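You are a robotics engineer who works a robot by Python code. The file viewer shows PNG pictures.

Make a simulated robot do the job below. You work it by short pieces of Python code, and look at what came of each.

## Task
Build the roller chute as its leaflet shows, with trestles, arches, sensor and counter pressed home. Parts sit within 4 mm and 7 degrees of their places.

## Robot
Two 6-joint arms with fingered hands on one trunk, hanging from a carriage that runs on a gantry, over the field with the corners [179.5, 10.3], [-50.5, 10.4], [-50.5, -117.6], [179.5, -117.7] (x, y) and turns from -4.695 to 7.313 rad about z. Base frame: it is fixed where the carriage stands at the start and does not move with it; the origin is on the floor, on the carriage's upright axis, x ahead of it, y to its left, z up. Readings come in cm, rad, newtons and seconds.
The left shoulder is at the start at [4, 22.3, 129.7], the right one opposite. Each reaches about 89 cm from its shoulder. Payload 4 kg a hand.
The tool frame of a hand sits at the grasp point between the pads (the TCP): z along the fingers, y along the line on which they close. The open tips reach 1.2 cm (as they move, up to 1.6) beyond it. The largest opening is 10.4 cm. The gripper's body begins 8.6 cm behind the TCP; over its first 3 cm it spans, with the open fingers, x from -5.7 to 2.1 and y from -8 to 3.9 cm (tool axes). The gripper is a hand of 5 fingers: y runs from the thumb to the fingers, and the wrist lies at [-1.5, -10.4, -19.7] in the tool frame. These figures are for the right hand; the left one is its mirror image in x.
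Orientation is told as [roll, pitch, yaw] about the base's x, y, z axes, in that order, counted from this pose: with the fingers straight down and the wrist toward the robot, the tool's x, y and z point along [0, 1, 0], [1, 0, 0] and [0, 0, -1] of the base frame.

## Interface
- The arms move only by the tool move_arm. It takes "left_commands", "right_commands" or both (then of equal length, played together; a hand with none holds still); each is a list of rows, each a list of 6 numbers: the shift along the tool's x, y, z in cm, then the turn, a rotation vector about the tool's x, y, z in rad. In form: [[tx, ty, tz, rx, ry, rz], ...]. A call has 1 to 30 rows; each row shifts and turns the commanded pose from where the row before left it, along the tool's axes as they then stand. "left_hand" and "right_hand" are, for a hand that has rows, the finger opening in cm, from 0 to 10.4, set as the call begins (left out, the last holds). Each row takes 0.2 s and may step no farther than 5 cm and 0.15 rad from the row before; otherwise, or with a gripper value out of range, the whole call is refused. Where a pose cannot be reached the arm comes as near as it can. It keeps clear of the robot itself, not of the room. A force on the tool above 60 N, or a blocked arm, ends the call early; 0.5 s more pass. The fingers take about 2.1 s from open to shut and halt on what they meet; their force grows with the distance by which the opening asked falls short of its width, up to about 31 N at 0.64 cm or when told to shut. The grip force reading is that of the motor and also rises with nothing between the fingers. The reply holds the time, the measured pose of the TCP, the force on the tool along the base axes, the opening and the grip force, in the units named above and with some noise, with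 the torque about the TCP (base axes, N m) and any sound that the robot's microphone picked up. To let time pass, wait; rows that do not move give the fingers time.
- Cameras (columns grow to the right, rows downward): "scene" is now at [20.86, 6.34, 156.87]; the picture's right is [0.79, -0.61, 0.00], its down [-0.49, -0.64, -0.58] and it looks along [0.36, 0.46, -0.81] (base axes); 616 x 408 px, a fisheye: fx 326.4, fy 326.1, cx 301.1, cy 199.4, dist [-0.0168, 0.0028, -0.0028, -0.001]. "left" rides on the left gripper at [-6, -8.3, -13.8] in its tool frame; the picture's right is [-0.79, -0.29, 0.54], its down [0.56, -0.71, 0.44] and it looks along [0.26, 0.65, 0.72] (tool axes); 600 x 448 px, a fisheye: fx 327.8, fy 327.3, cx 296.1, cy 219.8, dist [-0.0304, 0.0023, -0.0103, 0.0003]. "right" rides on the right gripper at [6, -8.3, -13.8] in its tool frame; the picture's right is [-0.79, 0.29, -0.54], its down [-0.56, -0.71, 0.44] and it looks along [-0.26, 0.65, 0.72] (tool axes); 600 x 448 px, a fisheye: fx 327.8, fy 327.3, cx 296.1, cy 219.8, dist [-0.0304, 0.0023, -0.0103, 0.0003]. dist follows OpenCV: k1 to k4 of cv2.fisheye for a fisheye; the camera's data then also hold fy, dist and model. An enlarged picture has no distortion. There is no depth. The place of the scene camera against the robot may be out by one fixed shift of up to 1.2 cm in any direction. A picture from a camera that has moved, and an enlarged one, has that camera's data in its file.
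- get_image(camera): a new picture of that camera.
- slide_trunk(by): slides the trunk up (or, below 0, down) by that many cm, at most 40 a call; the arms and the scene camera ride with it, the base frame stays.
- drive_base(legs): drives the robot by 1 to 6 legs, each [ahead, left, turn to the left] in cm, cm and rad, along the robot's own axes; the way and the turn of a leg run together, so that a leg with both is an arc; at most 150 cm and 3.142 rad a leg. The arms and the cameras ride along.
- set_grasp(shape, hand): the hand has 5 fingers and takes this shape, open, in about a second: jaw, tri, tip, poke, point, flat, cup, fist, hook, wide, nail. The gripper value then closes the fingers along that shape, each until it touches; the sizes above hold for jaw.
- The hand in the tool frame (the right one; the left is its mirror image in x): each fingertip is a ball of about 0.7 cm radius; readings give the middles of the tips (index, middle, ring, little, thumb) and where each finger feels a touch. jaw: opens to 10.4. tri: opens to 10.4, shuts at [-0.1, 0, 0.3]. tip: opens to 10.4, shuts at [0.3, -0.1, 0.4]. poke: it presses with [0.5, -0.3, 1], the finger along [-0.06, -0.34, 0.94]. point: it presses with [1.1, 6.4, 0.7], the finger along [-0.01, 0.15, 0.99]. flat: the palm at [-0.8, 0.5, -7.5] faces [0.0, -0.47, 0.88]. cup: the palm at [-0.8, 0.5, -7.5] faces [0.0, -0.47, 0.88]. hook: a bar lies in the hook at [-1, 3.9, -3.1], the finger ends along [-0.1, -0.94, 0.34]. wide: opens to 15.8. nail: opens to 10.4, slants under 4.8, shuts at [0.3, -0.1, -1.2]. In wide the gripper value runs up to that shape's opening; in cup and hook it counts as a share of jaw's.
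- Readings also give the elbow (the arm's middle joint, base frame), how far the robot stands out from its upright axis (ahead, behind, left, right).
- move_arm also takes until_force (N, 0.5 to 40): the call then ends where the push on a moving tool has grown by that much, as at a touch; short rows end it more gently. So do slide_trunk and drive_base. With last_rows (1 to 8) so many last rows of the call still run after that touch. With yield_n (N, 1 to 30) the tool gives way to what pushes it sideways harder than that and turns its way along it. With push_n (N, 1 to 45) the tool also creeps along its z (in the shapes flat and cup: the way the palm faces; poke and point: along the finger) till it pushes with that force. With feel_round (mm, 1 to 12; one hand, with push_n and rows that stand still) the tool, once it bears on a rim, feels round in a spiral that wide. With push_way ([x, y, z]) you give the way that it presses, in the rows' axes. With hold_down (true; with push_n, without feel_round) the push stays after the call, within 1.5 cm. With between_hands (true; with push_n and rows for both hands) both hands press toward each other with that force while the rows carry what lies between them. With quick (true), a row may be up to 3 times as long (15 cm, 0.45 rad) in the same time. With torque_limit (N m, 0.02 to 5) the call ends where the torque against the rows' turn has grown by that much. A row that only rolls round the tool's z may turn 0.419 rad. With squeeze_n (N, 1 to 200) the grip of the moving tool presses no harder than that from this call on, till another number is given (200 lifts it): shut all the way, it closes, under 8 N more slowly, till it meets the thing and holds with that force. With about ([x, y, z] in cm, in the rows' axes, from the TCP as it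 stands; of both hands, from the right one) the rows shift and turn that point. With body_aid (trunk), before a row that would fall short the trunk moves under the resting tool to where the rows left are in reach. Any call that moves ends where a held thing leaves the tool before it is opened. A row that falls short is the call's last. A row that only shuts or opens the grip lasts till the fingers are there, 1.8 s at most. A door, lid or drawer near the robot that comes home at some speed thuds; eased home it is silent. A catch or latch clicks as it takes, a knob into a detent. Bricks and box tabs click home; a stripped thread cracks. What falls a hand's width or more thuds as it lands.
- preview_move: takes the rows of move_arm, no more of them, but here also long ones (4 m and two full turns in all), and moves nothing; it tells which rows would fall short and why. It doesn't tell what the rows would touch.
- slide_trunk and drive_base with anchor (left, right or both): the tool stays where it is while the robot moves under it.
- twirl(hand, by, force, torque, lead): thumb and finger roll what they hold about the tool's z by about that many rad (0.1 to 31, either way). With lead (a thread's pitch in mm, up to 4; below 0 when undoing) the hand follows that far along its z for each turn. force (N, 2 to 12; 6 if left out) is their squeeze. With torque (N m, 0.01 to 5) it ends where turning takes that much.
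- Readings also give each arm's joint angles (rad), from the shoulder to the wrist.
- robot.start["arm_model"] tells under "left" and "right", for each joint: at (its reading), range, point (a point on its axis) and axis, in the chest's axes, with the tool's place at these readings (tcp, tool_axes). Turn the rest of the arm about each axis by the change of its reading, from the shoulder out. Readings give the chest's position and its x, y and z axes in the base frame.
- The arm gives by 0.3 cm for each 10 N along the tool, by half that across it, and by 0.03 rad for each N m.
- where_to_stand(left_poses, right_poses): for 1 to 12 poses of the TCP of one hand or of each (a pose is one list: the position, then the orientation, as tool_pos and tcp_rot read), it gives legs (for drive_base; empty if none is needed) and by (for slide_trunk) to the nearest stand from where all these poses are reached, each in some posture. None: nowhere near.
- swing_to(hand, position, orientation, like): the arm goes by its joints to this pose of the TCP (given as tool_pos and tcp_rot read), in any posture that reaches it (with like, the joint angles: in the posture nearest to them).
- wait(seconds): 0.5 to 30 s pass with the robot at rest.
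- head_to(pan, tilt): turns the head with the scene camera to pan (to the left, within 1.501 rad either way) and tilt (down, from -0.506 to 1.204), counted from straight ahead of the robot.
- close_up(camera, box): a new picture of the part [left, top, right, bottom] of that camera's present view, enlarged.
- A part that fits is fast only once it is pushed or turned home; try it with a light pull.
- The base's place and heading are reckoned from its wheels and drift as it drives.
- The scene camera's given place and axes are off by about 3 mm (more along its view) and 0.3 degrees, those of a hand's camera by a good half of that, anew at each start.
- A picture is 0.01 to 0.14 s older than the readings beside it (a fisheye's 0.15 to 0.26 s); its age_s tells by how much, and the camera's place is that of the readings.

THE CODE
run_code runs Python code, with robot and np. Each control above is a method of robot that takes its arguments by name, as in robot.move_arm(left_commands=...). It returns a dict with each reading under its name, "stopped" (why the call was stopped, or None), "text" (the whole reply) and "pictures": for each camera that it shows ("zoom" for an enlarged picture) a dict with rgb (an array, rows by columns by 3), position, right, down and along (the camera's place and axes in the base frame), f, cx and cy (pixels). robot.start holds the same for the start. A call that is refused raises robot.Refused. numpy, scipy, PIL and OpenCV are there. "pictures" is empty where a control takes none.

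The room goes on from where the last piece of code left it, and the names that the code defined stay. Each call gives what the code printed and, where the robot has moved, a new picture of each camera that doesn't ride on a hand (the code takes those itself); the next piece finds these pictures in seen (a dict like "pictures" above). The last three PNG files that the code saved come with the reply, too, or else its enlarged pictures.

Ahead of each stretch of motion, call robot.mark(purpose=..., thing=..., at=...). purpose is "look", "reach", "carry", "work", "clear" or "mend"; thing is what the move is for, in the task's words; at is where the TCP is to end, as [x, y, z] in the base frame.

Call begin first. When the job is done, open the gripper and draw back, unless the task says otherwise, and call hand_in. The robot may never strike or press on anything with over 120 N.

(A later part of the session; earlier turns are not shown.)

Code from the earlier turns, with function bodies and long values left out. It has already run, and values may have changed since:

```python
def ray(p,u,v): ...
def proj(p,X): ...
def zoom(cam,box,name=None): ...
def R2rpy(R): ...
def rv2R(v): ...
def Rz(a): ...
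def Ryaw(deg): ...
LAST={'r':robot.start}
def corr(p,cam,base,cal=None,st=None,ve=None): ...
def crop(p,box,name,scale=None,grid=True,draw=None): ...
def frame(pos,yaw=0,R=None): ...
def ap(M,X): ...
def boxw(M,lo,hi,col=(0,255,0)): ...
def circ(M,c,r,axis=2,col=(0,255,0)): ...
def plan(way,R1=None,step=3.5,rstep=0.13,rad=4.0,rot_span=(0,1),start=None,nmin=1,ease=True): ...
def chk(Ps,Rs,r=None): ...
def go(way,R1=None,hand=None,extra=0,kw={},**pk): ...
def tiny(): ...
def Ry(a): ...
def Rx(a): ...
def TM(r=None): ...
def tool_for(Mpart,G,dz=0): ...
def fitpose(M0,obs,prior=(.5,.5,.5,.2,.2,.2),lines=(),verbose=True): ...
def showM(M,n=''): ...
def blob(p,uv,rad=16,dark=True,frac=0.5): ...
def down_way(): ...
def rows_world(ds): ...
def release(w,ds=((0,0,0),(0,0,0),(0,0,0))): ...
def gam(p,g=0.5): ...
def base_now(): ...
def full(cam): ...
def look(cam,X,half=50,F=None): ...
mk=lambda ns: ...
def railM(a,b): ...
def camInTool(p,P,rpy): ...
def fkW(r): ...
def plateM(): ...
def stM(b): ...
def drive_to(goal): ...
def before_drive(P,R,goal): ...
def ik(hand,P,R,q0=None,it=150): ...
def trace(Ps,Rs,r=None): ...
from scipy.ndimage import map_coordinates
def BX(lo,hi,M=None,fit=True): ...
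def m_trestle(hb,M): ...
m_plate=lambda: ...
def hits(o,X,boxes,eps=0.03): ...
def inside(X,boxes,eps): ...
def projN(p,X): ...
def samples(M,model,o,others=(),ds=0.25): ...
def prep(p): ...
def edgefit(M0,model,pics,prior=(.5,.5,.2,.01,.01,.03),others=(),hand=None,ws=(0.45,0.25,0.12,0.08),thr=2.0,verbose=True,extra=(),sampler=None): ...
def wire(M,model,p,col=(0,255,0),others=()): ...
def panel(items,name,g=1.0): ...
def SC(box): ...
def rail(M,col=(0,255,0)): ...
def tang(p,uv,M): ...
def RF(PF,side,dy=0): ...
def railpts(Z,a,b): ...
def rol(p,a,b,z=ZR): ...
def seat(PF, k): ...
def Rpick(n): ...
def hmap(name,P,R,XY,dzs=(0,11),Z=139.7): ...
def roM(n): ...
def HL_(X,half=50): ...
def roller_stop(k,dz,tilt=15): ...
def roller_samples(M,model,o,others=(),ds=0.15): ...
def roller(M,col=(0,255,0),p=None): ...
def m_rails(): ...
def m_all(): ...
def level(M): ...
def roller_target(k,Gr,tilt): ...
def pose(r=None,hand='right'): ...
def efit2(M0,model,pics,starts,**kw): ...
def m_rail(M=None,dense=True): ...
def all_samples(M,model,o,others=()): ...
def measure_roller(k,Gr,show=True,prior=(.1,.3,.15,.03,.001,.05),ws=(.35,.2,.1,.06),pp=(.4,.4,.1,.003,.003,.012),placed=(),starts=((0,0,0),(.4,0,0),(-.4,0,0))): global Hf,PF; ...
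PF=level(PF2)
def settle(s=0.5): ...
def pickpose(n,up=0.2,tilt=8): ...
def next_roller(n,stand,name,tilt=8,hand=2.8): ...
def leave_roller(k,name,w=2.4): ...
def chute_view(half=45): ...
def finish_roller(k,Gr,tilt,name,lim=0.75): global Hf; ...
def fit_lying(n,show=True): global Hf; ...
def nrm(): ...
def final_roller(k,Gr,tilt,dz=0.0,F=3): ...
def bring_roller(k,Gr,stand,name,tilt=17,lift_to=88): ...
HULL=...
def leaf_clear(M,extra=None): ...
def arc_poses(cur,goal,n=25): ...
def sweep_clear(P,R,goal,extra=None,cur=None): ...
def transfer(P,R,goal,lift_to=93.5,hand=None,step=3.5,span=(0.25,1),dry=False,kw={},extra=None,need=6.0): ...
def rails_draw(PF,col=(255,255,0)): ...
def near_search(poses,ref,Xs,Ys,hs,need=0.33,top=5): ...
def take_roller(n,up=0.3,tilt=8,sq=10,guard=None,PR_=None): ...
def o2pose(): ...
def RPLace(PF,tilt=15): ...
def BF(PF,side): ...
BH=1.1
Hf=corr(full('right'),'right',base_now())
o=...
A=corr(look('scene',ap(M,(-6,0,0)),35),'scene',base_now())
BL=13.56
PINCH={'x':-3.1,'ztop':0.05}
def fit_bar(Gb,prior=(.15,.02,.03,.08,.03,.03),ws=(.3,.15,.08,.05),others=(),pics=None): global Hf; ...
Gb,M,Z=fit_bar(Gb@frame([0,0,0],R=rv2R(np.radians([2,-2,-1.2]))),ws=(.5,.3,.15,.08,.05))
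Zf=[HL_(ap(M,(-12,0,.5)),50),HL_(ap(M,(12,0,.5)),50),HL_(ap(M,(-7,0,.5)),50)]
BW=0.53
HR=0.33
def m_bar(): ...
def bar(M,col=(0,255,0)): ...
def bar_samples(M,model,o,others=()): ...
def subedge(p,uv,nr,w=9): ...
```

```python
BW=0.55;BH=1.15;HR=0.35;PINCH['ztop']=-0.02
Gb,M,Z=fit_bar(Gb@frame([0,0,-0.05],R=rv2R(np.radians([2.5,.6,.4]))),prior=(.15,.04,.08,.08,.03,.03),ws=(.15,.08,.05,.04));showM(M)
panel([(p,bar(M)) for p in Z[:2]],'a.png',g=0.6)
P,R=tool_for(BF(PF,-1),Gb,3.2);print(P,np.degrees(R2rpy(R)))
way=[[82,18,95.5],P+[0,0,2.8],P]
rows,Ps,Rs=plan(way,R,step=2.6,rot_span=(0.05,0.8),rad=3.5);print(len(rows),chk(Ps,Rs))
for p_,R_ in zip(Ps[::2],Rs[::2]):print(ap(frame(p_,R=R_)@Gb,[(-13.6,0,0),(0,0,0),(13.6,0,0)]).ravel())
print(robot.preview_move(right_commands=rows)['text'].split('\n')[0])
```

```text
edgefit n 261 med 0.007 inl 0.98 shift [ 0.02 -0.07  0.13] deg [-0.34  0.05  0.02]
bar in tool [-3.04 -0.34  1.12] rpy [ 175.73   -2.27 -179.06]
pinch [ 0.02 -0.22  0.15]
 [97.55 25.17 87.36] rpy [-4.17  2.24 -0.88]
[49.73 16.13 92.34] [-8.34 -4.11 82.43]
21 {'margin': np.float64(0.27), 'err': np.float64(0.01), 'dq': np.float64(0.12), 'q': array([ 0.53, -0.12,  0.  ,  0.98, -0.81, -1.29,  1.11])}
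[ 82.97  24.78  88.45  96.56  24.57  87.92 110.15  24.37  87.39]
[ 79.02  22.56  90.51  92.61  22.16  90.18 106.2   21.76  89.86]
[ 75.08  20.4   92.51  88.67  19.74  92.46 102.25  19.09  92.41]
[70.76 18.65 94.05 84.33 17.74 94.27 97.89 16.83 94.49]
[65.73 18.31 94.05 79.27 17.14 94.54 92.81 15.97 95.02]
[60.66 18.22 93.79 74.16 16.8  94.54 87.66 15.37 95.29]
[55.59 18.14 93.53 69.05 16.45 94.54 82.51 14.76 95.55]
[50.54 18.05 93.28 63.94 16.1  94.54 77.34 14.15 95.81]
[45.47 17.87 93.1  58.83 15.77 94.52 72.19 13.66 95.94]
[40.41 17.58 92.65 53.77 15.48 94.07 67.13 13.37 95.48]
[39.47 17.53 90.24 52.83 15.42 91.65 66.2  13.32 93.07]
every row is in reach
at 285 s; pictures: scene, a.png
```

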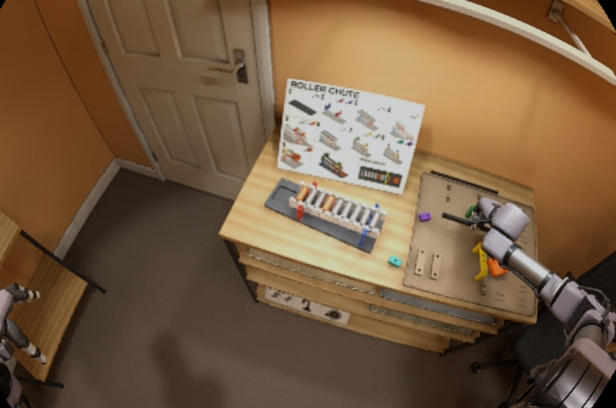

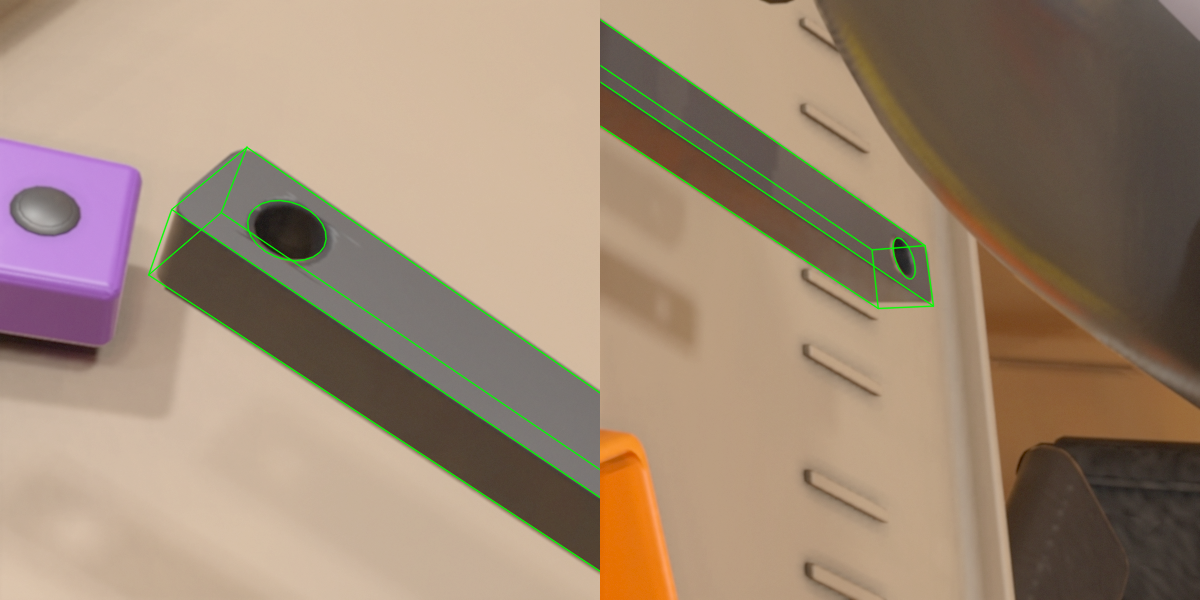

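```python
PINCH['ztop']=-0.14
r=go(way,R,step=2.6,rot_span=(0.05,0.8),rad=3.5,extra=1);settle()
def m_rollers(): return [BX((-.9,-2.6,-.9),(.9,2.6,.9),seat(np.eye(4),k),False) for k in range(1,10)]
def pegs(PF,side,col=(255,255,0)):
    M=RF(PF,side);return sum([circ(M,(s*12.74,0,4.25),0.2,col=col)+circ(M,(s*12.74,0,3.35),0.27,col=col) for s in(1,-1)],[])
def measure_bar(side,Gb,first=False,placed=()):
    global PF
    Gb,M,Z=fit_bar(Gb,prior=(.1,.04,.08,.05,.03,.02),ws=(.35,.2,.1,.05) if first else (.15,.08,.05))
    oth=[(M,m_bar()[0])]+[(BF(PF,s),m_bar()[0]) for s in placed]
    Zs=[HL_(ap(RF(PF,side),(x,0,2)),55) for x in(-11.5,-6,11)]
    PF=level(efit2(PF,m_all()+m_rollers(),Zs,((0,0,0),(.3,0,0),(-.3,0,0),(0,.3,0),(0,-.3,0)) if first else ((0,0,0),),hand=Hf,prior=(.3,.3,.08,.003,.003,.012),ws=(.35,.2,.1,.06),others=oth,sampler=all_samples));showM(PF,'plate')
    rel=np.linalg.inv(BF(PF,side))@M;print('holes vs pegs (x,y,height of underside)',ap(rel,[(-12.74,0,0),(12.74,0,0)])-[(-12.74,0,0),(12.74,0,0)],'roll',np.degrees(np.arctan2(rel[2,1],rel[2,2])).round(1))
    Ze=[HL_(ap(BF(PF,side),(s*12.3,0,1.2)),50) for s in(-1,1)]
    panel([(p,bar(M)+pegs(PF,side)) for p in Ze],'a.png',g=0.75)
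    return Gb,M,Ze
Gb,M,Ze=measure_bar(-1,Gb,True)
A=corr(look('scene',ap(BF(PF,-1),(10,0,0)),27),'scene',base_now());panel([(A,bar(M)+pegs(PF,-1))],'b.png')
```

```text
t 290.2 pos [49.55 16.42 92.65] rpy [-8.25 -3.9  82.1 ] F [0.1, -0.4, 0.9] T [0.02, 0.0, -0.01] w 0.54 grip 12.4 stop None
   | right_touch: [[0.55, 0.38, 0.39], [-0.99, 0.39, 0.29], -, -, [-0.01, -0.72, 0.37]]
   | right joints allow a turn about the tool's z of: [0.698, -2.269]
edgefit n 265 med 0.01 inl 0.98 shift [ 0.02 -0.07  0.  ] deg [ 0.36 -0.1  -1.13]
bar in tool [-3.05 -0.42  1.11] rpy [ 176.04   -2.09 -177.94]
pinch [ 0.01 -0.25  0.15]
efit2 inliers 141 shift [ 0.24 -0.11 -0.08]
plate [53.93 18.4  81.49] rpy [ 0.    0.   -8.36]
holes vs pegs (x,y,height of underside) [[-0.04  0.62  3.54]
 [-0.05 -0.19  3.49]] roll 0.1
at 291 s; pictures: scene, a.png, b.png
```

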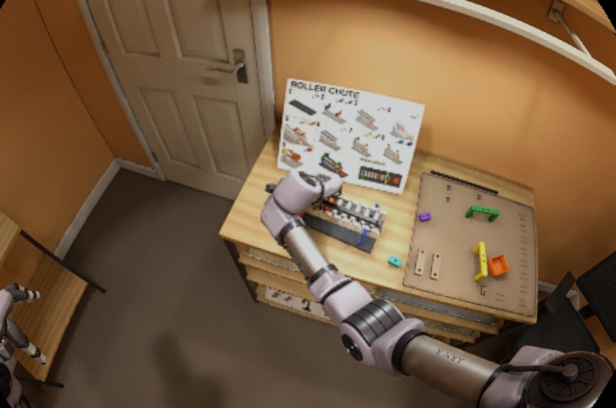

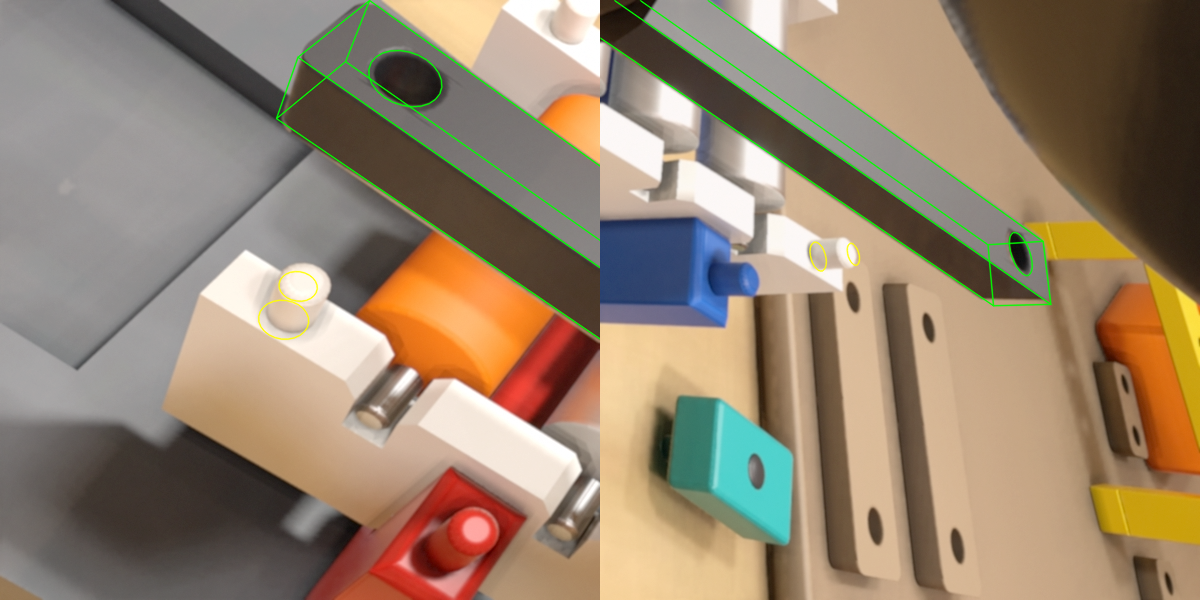

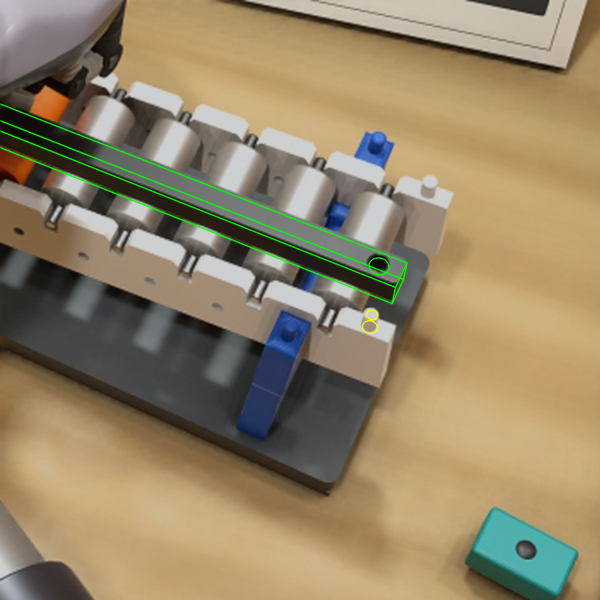

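```python
def bar_to(side,Gb,h,dy=(0,0),dx=0,hs=None,step=0.7,F=None,via=None,settle_=True):
    h0,h1=hs or (h,h)
    Mt=BF(PF,side)@frame([dx,(dy[0]+dy[1])/2,(h0+h1)/2],R=Rz((dy[1]-dy[0])/25.48)@rv2R(np.array([0,-(h1-h0)/25.48,0])))
    P,R=tool_for(Mt,Gb)
    way=[P] if via is None else [P+BF(PF,side)[:3,2]*via,P]
    r=go(way,R,step=step,rot_span=(0,0.6) if via else (0,1),rad=0.2,ease=False,extra=1,kw={} if F is None else dict(until_force=F))
    if settle_:settle()
    return r
bar_to(-1,Gb,1.25,dy=(0.06,0.02),via=0.6)
Gb,M,Ze=measure_bar(-1,Gb)
A=corr(look('scene',ap(BF(PF,-1),(10,0,0)),27),'scene',base_now());panel([(A,bar(M)+pegs(PF,-1))],'b.png')
```

```text
t 291.8 pos [49.9  16.21 90.34] rpy [-8.37 -3.67 83.88] F [-0.4, 0.1, -0.7] T [-0.01, 0.02, 0.0] w 0.54 grip 11.8 stop None
   | right_touch: [[0.64, 0.42, 0.39], [-0.99, 0.35, 0.34], -, -, [-0.06, -0.64, 0.23]]
   | right joints allow a turn about the tool's z of: [0.698, -2.269]
edgefit n 268 med 0.008 inl 0.98 shift [ 0.   -0.07  0.02] deg [0.38 0.07 0.07]
bar in tool [-3.05 -0.41  1.11] rpy [ 176.43   -2.16 -178.  ]
pinch [ 0.01 -0.25  0.14]
efit2 inliers 157 shift [-0.08  0.04 -0.05]
plate [53.85 18.46 81.44] rpy [ 0.    0.   -8.46]
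holes vs pegs (x,y,height of underside) [[0.   0.09 1.36]
 [0.   0.1  1.33]] roll 0.3
at 292 s; pictures: scene, a.png, b.png
```

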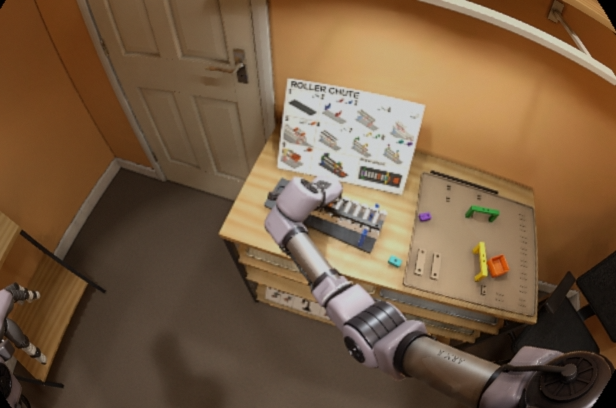

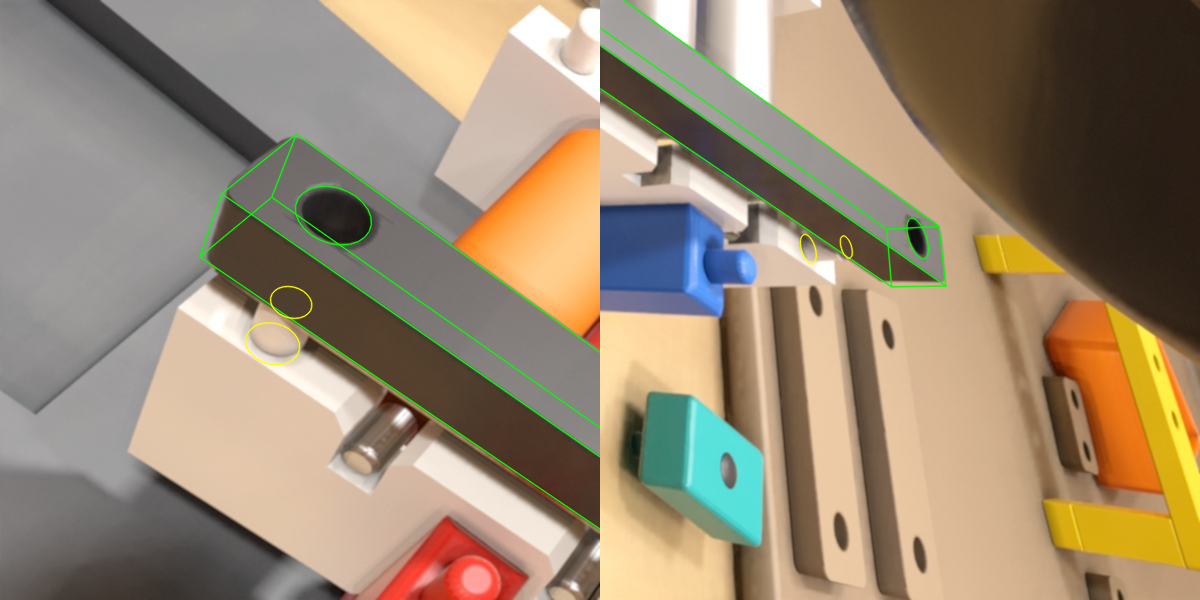

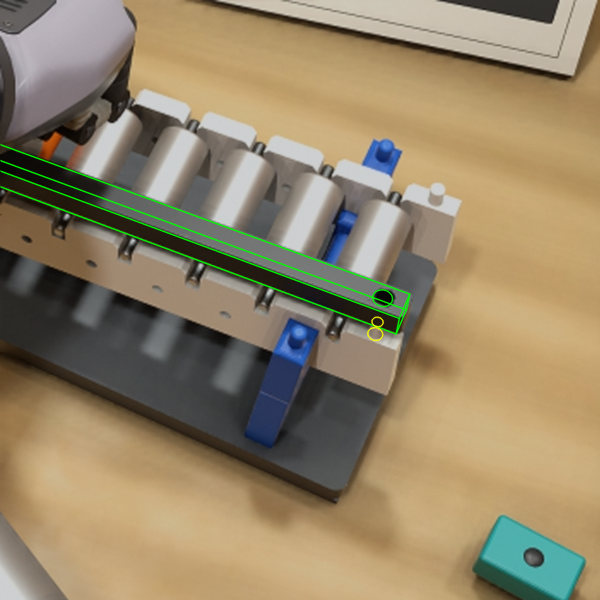

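```python
r=bar_to(-1,Gb,-0.05,dy=(0.09,0.07),step=0.25,F=2.5)
Gb,M,Ze=measure_bar(-1,Gb,True)
A=corr(look('scene',ap(BF(PF,-1),(10,0,0)),27),'scene',base_now());panel([(A,[])],'b.png')
```

```text
t 293.9 pos [49.88 16.23 89.62] rpy [-8.37 -3.72 83.88] F [0.2, 0.4, 0.5] T [0.01, 0.0, 0.02] w 0.63 grip 11.9 stop stopped in row 5 (right hand): the force on the tool changed by as much as was asked; the commanded pose now lies on the row's line, as far along as the tool got
   | right_touch: [[0.51, 0.46, 0.39], [-0.93, 0.37, 0.27], -, -, [0.01, -0.67, 0.31]]
   | right joints allow a turn about the tool's z of: [0.524, -2.269]
   | stopped in row 5 (right hand): the force on the tool changed by as much as was asked; the commanded pose now lies on the row's line, as far along as the tool got
edgefit n 252 med 0.006 inl 0.99 shift [ 0.1  -0.05  0.01] deg [-0.34 -0.49  1.33]
bar in tool [-3.16 -0.34  1.09] rpy [ 176.13   -1.76 -179.37]
pinch [-0.09 -0.25  0.15]
efit2 inliers 133 shift [ 0.13  0.09 -0.03]
plate [54.   18.53 81.41] rpy [ 0.    0.   -8.58]
holes vs pegs (x,y,height of underside) [[ 0.07 -0.16  0.55]
 [ 0.07  0.47  0.75]] roll 0.0
at 294 s; pictures: scene, a.png, b.png
```

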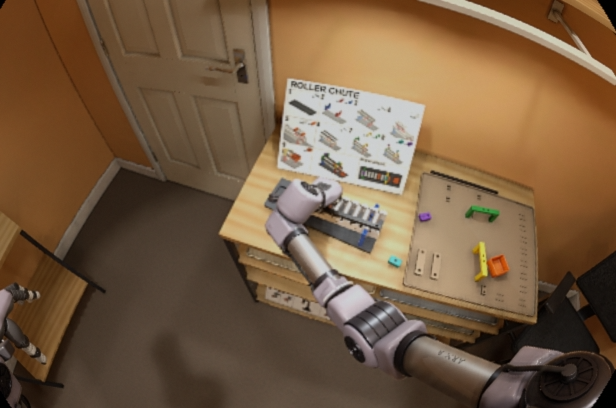

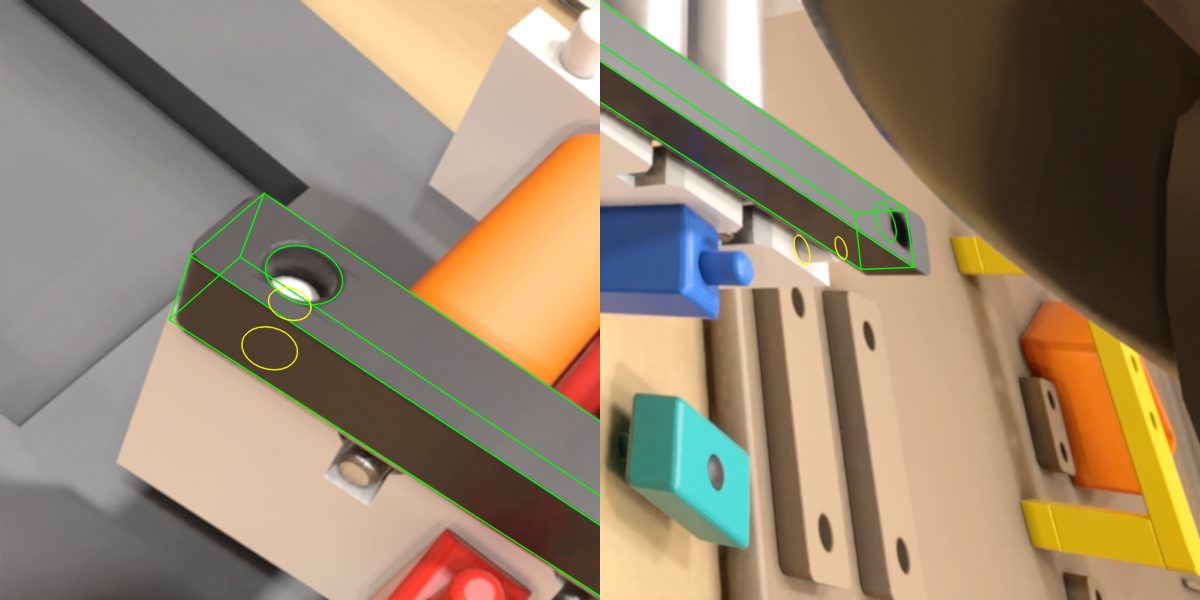

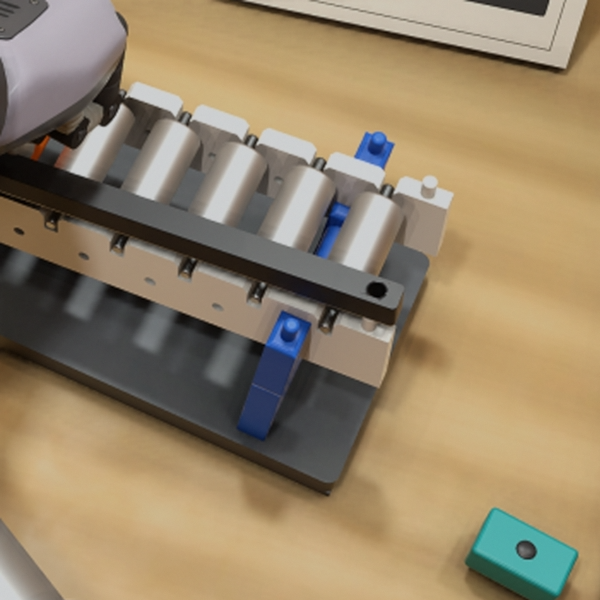

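```python
def hole_line(p,uv,side,s):
    Bi=np.linalg.inv(BF(PF,side));o=ap(Bi,p['position']);d=Bi[:3,:3]@ray(p,*uv)
    for hz in(0.3,0.6,0.9,1.1,1.3):
        X=o+d*(hz+BH-o[2])/d[2];print('  underside',hz,'-> dx,dy',(X-[s*12.74,0,0])[:2])
gz=gam(Ze[1],0.5)
uv=blob(Ze[1],(300,228),rad=22,frac=0.45);print('blue hole',uv);hole_line(Ze[1],uv,-1,1)
print('red hole');hole_line(Ze[0],(303,273),-1,-1)
crop(gz,(170,170,370,320),'a.png',scale=5,draw=pegs(PF,-1))
A2_=corr(zoom('scene',[335,222,390,277]),'scene',base_now());uv=proj(A2_,ap(BF(PF,-1),(12.7,0,1)));crop(gam(A2_,.6),(int(uv[0])-90,int(uv[1])-70,int(uv[0])+60,int(uv[1])+70),'b.png',scale=5,draw=pegs(PF,-1))
```

```text
blue hole [300.01 229.54]
  underside 0.3 -> dx,dy [1.37 0.87]
  underside 0.6 -> dx,dy [0.84 0.64]
  underside 0.9 -> dx,dy [0.3  0.41]
  underside 1.1 -> dx,dy [-0.05  0.25]
  underside 1.3 -> dx,dy [-0.4  0.1]
red hole
  underside 0.3 -> dx,dy [-0.01  0.02]
  underside 0.6 -> dx,dy [ 0.06 -0.19]
  underside 0.9 -> dx,dy [ 0.13 -0.4 ]
  underside 1.1 -> dx,dy [ 0.17 -0.54]
  underside 1.3 -> dx,dy [ 0.22 -0.68]
at 294 s; pictures: a.png, b.png
```

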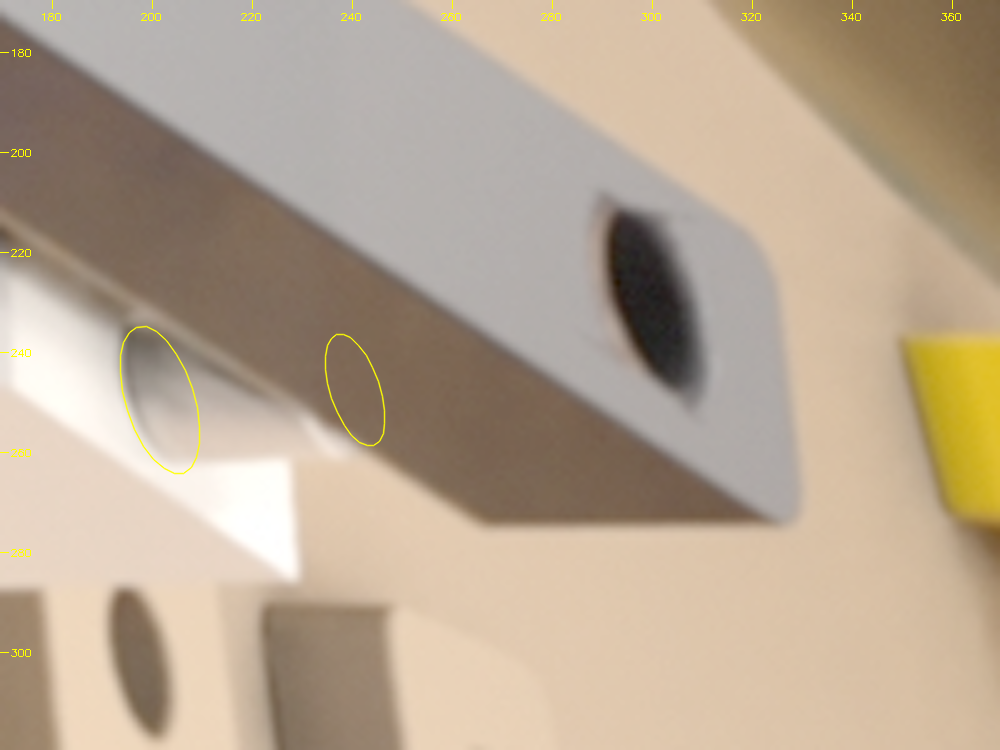

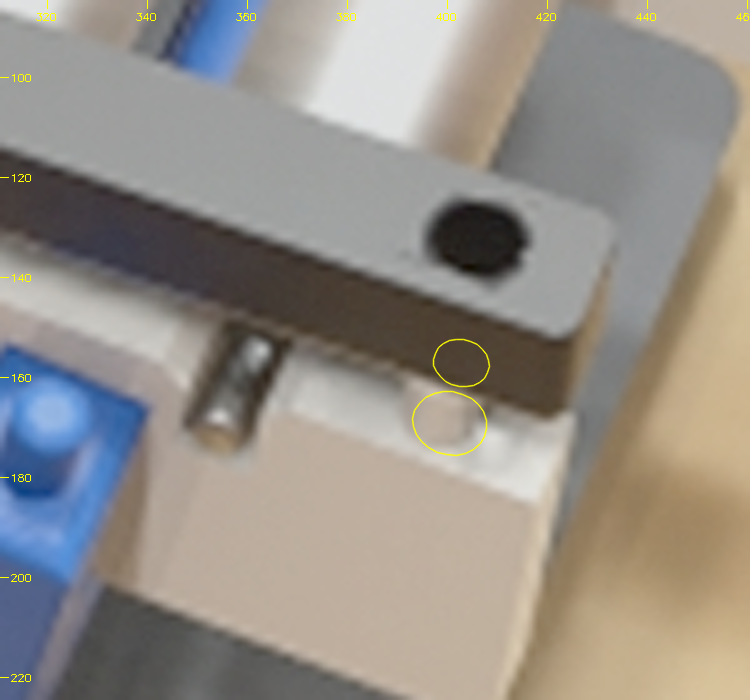

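```python
def swing_bar(side,s_pivot,dy_end,down=0.15,n=5,F=None):
    Bm=BF(PF,side);piv=Bm@frame([s_pivot*12.74,0,0.6]);a=-s_pivot*dy_end/25.48
    T_=piv@frame([0,0,-down],a)@np.linalg.inv(piv)@TM()
    r=go([T_[:3,3]],T_[:3,:3],nmin=n,ease=False,extra=1,kw={} if F is None else dict(until_force=F));settle();return r
def ends_view(side,blue_guess=None):
    global Hf,PF
    Hf=corr(full('right'),'right',base_now())
    Zs=[HL_(ap(RF(PF,side),(x,0,2)),55) for x in(-11.5,-6,11)]
    oth=[(BF(PF,side)@frame([0,0,.3]),BX((-13.6,-.8,0),(13.6,.8,1.9)))]
    PF=level(edgefit(PF,m_all()+m_rollers(),Zs,hand=Hf,prior=(.2,.2,.06,.003,.003,.008),ws=(.3,.2,.1,.06),others=oth,sampler=all_samples))
    Ze=[HL_(ap(BF(PF,side),(s*12.3,0,1.2)),50) for s in(-1,1)]
    panel([(p,pegs(PF,side)+circ(BF(PF,side),(s*12.74,0,BH),HR)) for p,s in zip(Ze,(-1,1))],'a.png',g=0.7);return Ze
swing_bar(-1,-1,-0.4)
Ze=ends_view(-1)
```

```text
t 295.7 pos [49.83 16.27 89.66] rpy [-8.19 -3.9  82.91] F [-0.4, 1.1, 3.4] T [-0.03, 0.0, 0.05] w 0.61 grip 12.2 stop None
   | right_touch: [[0.6, 0.4, 0.45], [-1.0, 0.47, 0.22], -, -, [0.08, -0.72, 0.29]]
   | right joints allow a turn about the tool's z of: [0.524, -2.269]
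edgefit n 100 med 0.004 inl 1.0 shift [-0.05 -0.09 -0.01] deg [-0.02  0.04 -0.1 ]
at 296 s; pictures: scene, a.png
```

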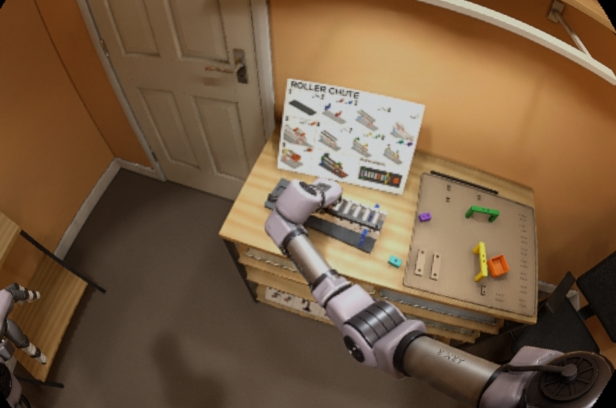

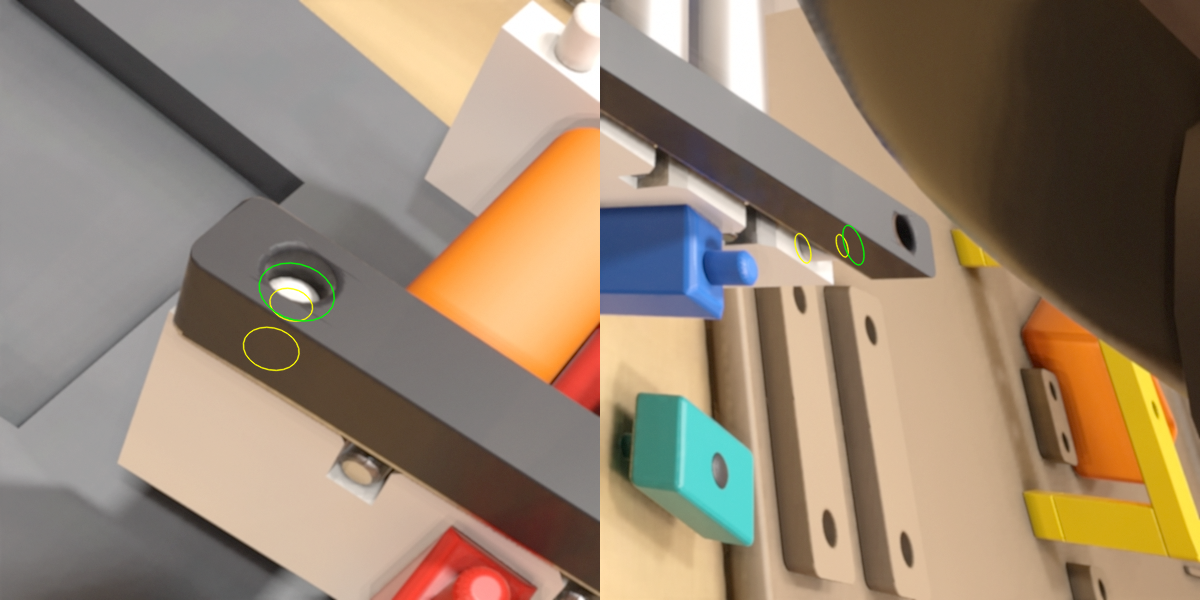

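```python
uv=blob(Ze[1],(305,233),rad=22,frac=0.45);hole_line(Ze[1],uv,-1,1)
swing_bar(-1,-1,-0.1,down=-0.22,n=4)
Ze=ends_view(-1)
uv=blob(Ze[1],(305,236),rad=26,frac=0.45);print(uv);hole_line(Ze[1],uv,-1,1)
```

```text
underside 0.3 -> dx,dy [1.48 0.79]
  underside 0.6 -> dx,dy [0.94 0.57]
  underside 0.9 -> dx,dy [0.4  0.34]
  underside 1.1 -> dx,dy [0.05 0.19]
  underside 1.3 -> dx,dy [-0.31  0.03]
t 297.5 pos [49.82 15.96 89.6 ] rpy [-8.37 -3.61 82.91] F [0.2, 0.2, -1.0] T [0.0, 0.0, 0.0] w 0.62 grip 12.1 stop None
   | right_touch: [[0.6, 0.46, 0.41], [-1.02, 0.37, 0.37], -, -, [0.06, -0.74, 0.33]]
   | right joints allow a turn about the tool's z of: [0.524, -2.269]
edgefit n 101 med 0.004 inl 0.99 shift [-0.2  -0.01 -0.05] deg [-0.02  0.01  0.24]
[284.33 249.28]
  underside 0.3 -> dx,dy [0.55 0.18]
  underside 0.6 -> dx,dy [ 0.03 -0.03]
  underside 0.9 -> dx,dy [-0.48 -0.25]
  underside 1.1 -> dx,dy [-0.83 -0.39]
  underside 1.3 -> dx,dy [-1.17 -0.54]
at 298 s; pictures: scene, a.png
```

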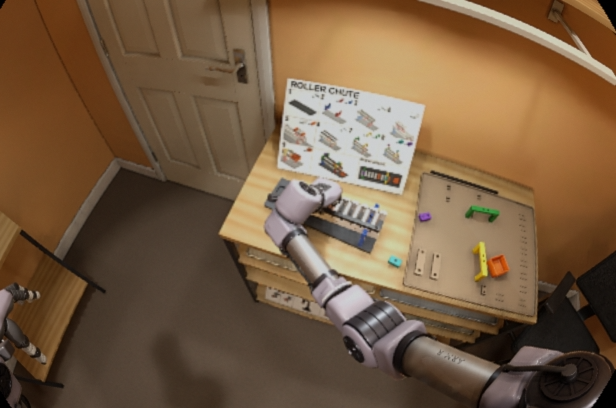

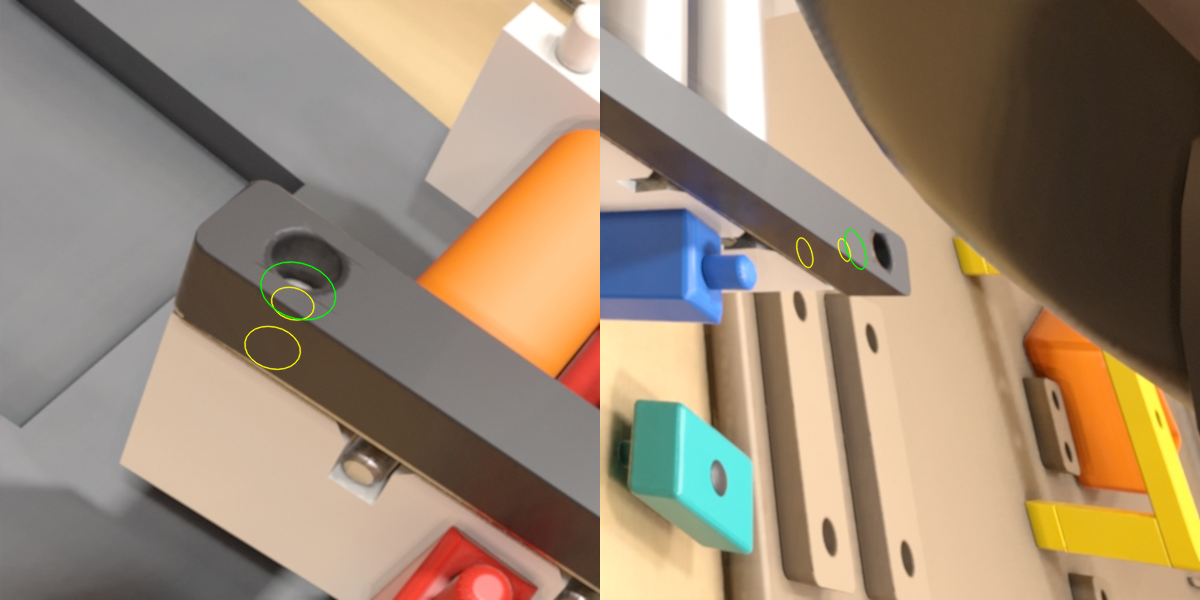

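```python
P0,_=pose()
r=go([P0-nrm()*0.8],None,step=0.2,ease=False,extra=1,kw=dict(until_force=6));settle()
Ze=ends_view(-1)
```

```text
t 299.6 pos [49.9  16.12 89.22] rpy [-8.14 -3.72 82.91] F [0.5, 0.2, 0.7] T [-0.03, 0.0, 0.03] w 0.56 grip 12.0 stop stopped in row 5 (right hand): the force on the tool changed by as much as was asked; the commanded pose now lies on the row's line, as far along as the tool got
   | right_touch: [[0.64, 0.42, 0.41], [-0.97, 0.32, 0.25], -, -, [0.06, -0.65, 0.34]]
   | right joints allow a turn about the tool's z of: [0.524, -2.269]
   | stopped in row 5 (right hand): the force on the tool changed by as much as was asked; the commanded pose now lies on the row's line, as far along as the tool got
edgefit n 100 med 0.004 inl 0.99 shift [ 0.06  0.06 -0.04] deg [ 0.01  0.07 -0.09]
at 300 s; pictures: scene, a.png
```

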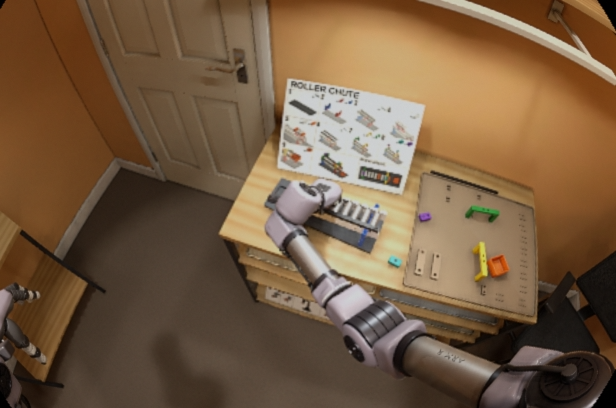

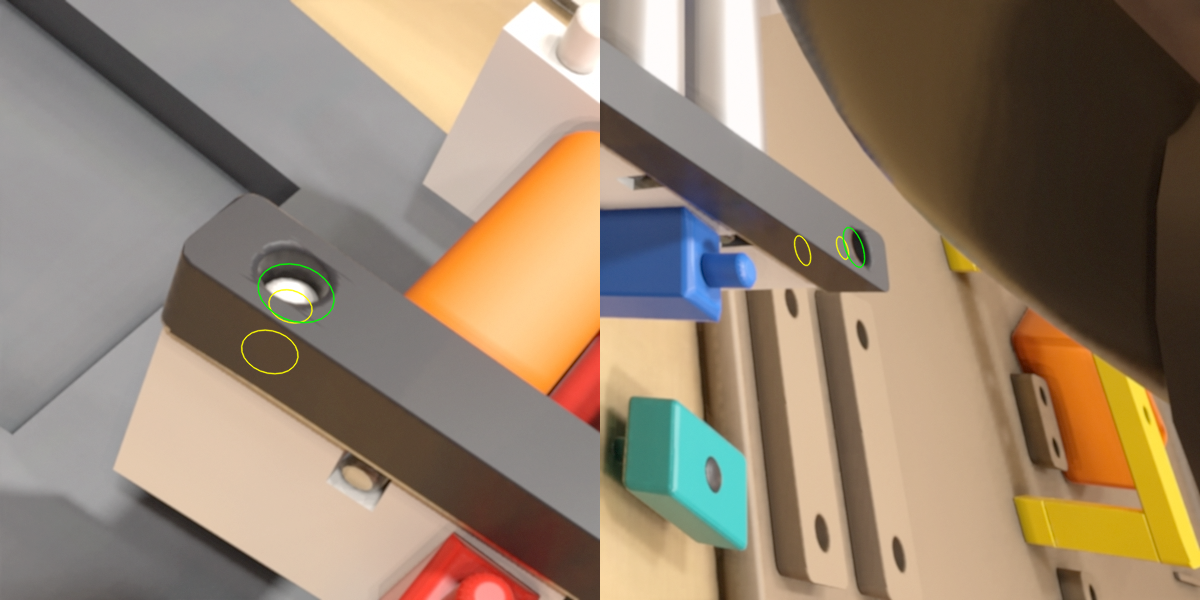

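```python
P0,_=pose();robot.mark(purpose='clear',thing='cover bar',at=[float(P0[0]),float(P0[1]),94])
release(2.0,[(0,0,0),(0,0,0),(0,0,0.1),(0,0,0.3)])
Ze=ends_view(-1)
Rq=Ryaw(81.3)@Ry(-6)@Rx(-3)
poses=[((94.4,49,81.2),Ryaw(90)),((94.4,47,89),Ryaw(90)),(ap(BF(PF,1),(0,0,1.2)),Rq),(ap(BF(PF,1),(0,0,5)),Rq),((84,25,94),Rq)]
near_search(poses,base_now(),range(66,104,3),range(-40,-20,2),np.arange(2.2,2.95,0.05),need=0.28)
```

```text
t 302.1 pos [49.97 16.1  89.47] rpy [-8.31 -3.72 82.91] F [0.6, -0.3, -0.2] T [-0.02, -0.04, -0.01] w 2.05 grip 0.0 stop None
   | right joints allow a turn about the tool's z of: [0.524, -2.269]
edgefit n 99 med 0.004 inl 0.99 shift [0.19 0.06 0.12] deg [-0.02  0.07 -0.1 ]
best margin 0.3
[ 90.  -32.    2.7 139.7] [0.34 0.3  0.31 0.3  0.37] 33
[ 93.  -32.    2.7 139.7] [0.36 0.38 0.29 0.28 0.35] 36
[ 93.   -32.     2.75 139.7 ] [0.36 0.29 0.34 0.33 0.33] 37
[ 96.  -32.    2.8 139.7] [0.38 0.28 0.3  0.37 0.3 ] 42
[ 87.   -32.     2.65 139.7 ] [0.32 0.32 0.28 0.27 0.4 ] 30
at 302 s; pictures: scene, a.png
```

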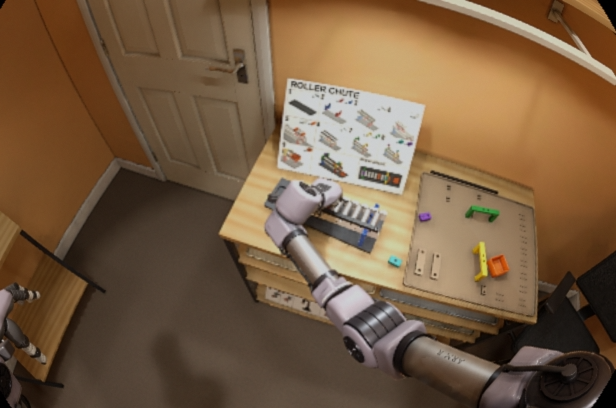

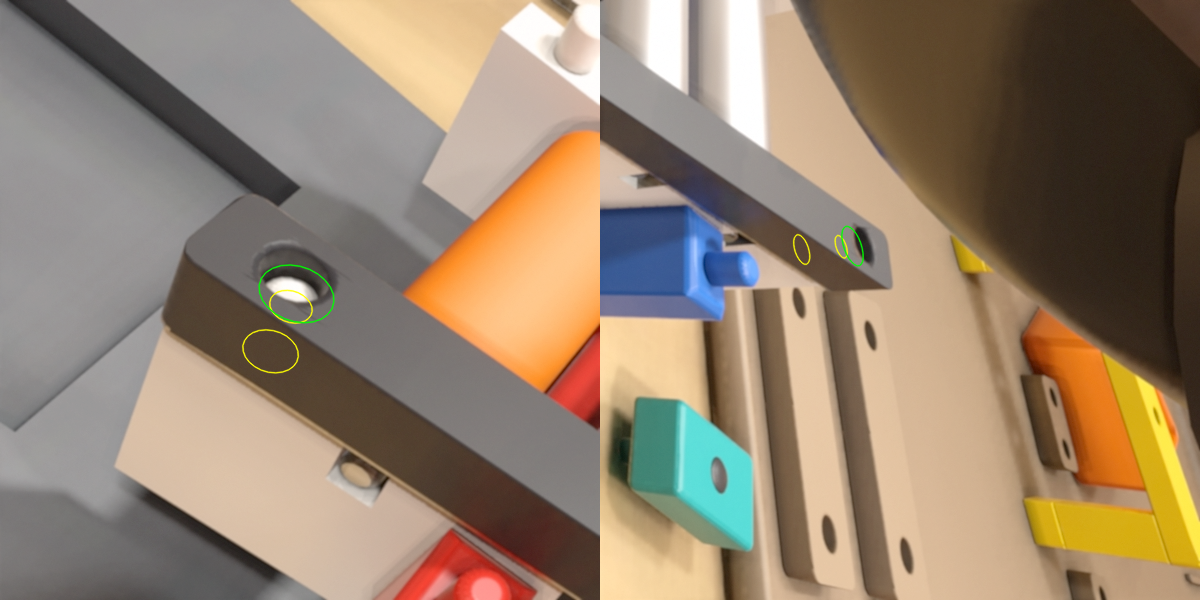

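```python
Mr=edgefit(RF(PF,-1),m_rail(),[Ze[0],HL_(ap(RF(PF,-1),(-7,0,2)),55)],hand=Hf,prior=(.1,.05,.05,.02,.002,.003),ws=(.15,.08,.05),others=[(BF(PF,-1),BX((-13.6,-.6,0),(13.6,.6,1.3)))])
M=edgefit(BF(PF,-1)@frame([0,0.07,0.1]),m_bar(),Ze+[HL_(ap(BF(PF,-1),(-7,0,.5)),50)],hand=Hf,prior=(.1,.05,.3,.05,.01,.002),ws=(.25,.15,.08,.05),sampler=bar_samples)
rel=np.linalg.inv(BF(PF,-1))@M;print(ap(rel,[(-12.74,0,0),(12.74,0,0)]),np.degrees(np.arctan2(rel[2,1],rel[2,2])))
crop(gam(Ze[0],.7),(130,170,450,520),'a.png',scale=3,draw=bar(M)+rail(Mr,(255,255,0)))
```

```text
edgefit n 53 med 0.002 inl 1.0 shift [-0.02  0.01  0.  ] deg [ 0.02 -0.    0.02]
edgefit n 258 med 0.012 inl 1.0 shift [-0.06 -0.17  0.23] deg [-1.62  0.15  0.08]
[[-12.8   -0.11   0.36]
 [ 12.68  -0.08   0.3 ]] -1.6165006227602212
at 302 s; pictures: a.png
```

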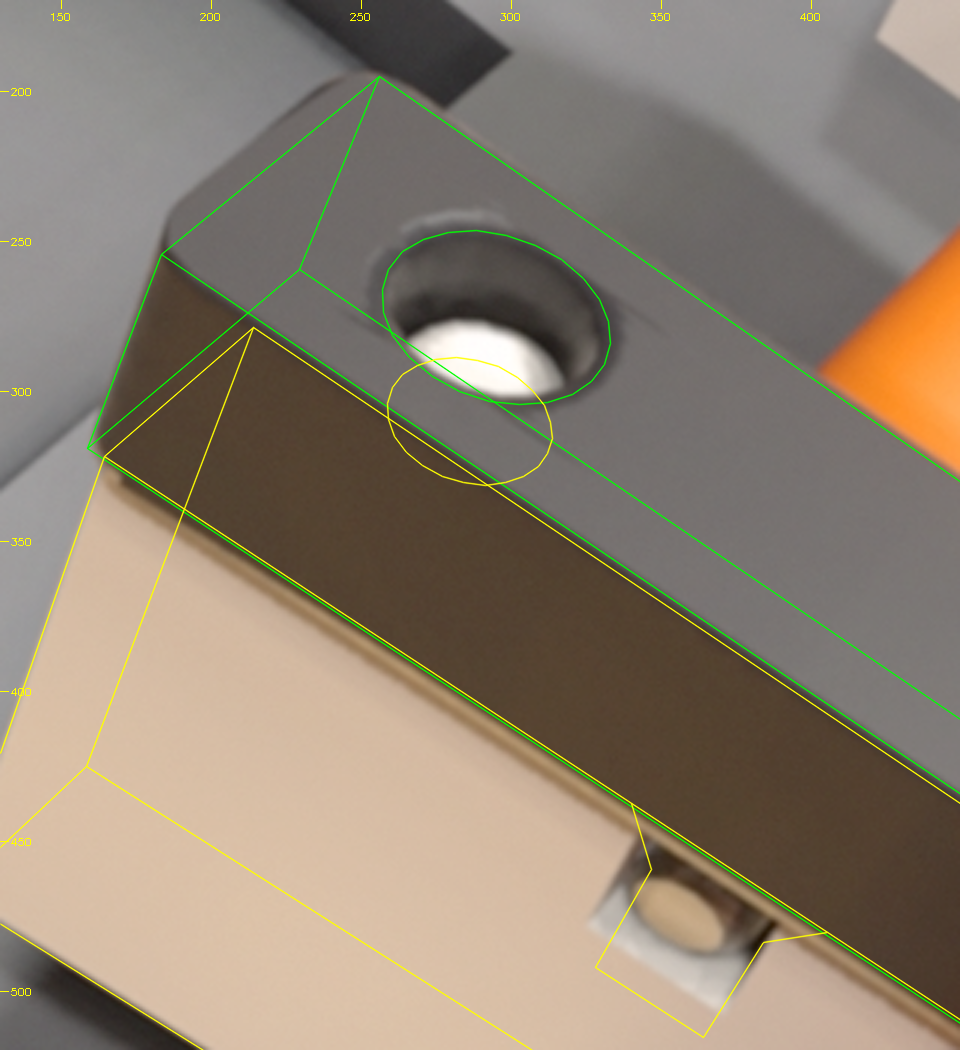

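```python
import inspect
print(PINCH)
print(pose())
```

```text
{'x': -3.1, 'ztop': -0.14, 'ys': [np.float64(-0.13499999999999995), np.float64(-0.13499999999999995), np.float64(-0.17499999999999993), np.float64(-0.17499999999999993), np.float64(-0.20749999999999996)]}
(array([49.96, 15.98, 89.56]), array([[-0.98,  0.12,  0.15],
       [ 0.13,  0.99,  0.05],
       [-0.14,  0.07, -0.99]]))
at 302 s; pictures: none, as the robot has not moved
```

```python
SC2=[90,-32,2.7]
transfer([94.4,44.5,93.5],Ryaw(90),SC2,lift_to=94.5,dry=True)
Pp,Rp=before_drive([94.4,44.5,93.5],Ryaw(90),SC2)
for B_ in arc_poses(base_now(),SC2)[::2]:
    M=B_@np.linalg.inv(stM(SC2))@frame([94.4,44.5,93.5],R=Ryaw(90)); X=ap(M,HULL);print(M[:3,3],round(leaf_clear(M),1),X[:,1].max().round(1))
print(base_now())
```

```text
18 {'margin': np.float64(0.16), 'err': np.float64(1.36), 'dq': np.float64(0.35), 'q': array([-0.99,  1.46,  0.  ,  1.57,  0.29, -0.63,  2.12])} right hand would fall short: row 16, 17, 18 (row 16: the arm can't take that pose from this posture; short by 0.9 cm and 0.0 rad; the last pose is in reach with the trunk moved by 5.0 cm; with body_aid the robot looks for a place from which the rows are in reach) to [100.6   24.13  93.5 ] [ 0.    0.   72.47] held back 0 clear 14.9
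[100.6   24.13  93.5 ] 30.2 32.0
[100.33  25.89  93.5 ] 29.2 33.7
[100.01  27.64  93.5 ] 28.2 35.5
[99.64 29.39 93.5 ] 27.3 37.2
[99.23 31.12 93.5 ] 26.3 38.9
[98.78 32.84 93.5 ] 25.4 40.6
[98.28 34.55 93.5 ] 24.6 42.3
[97.74 36.25 93.5 ] 23.7 43.9
[97.16 37.93 93.5 ] 22.9 45.6
[96.53 39.6  93.5 ] 22.2 47.2
[95.86 41.25 93.5 ] 21.4 48.8
[95.15 42.89 93.5 ] 20.6 50.3
[94.4 44.5 93.5] 19.8 51.9
[73.36, -47.49, 2.394]
at 302 s; pictures: scene
```

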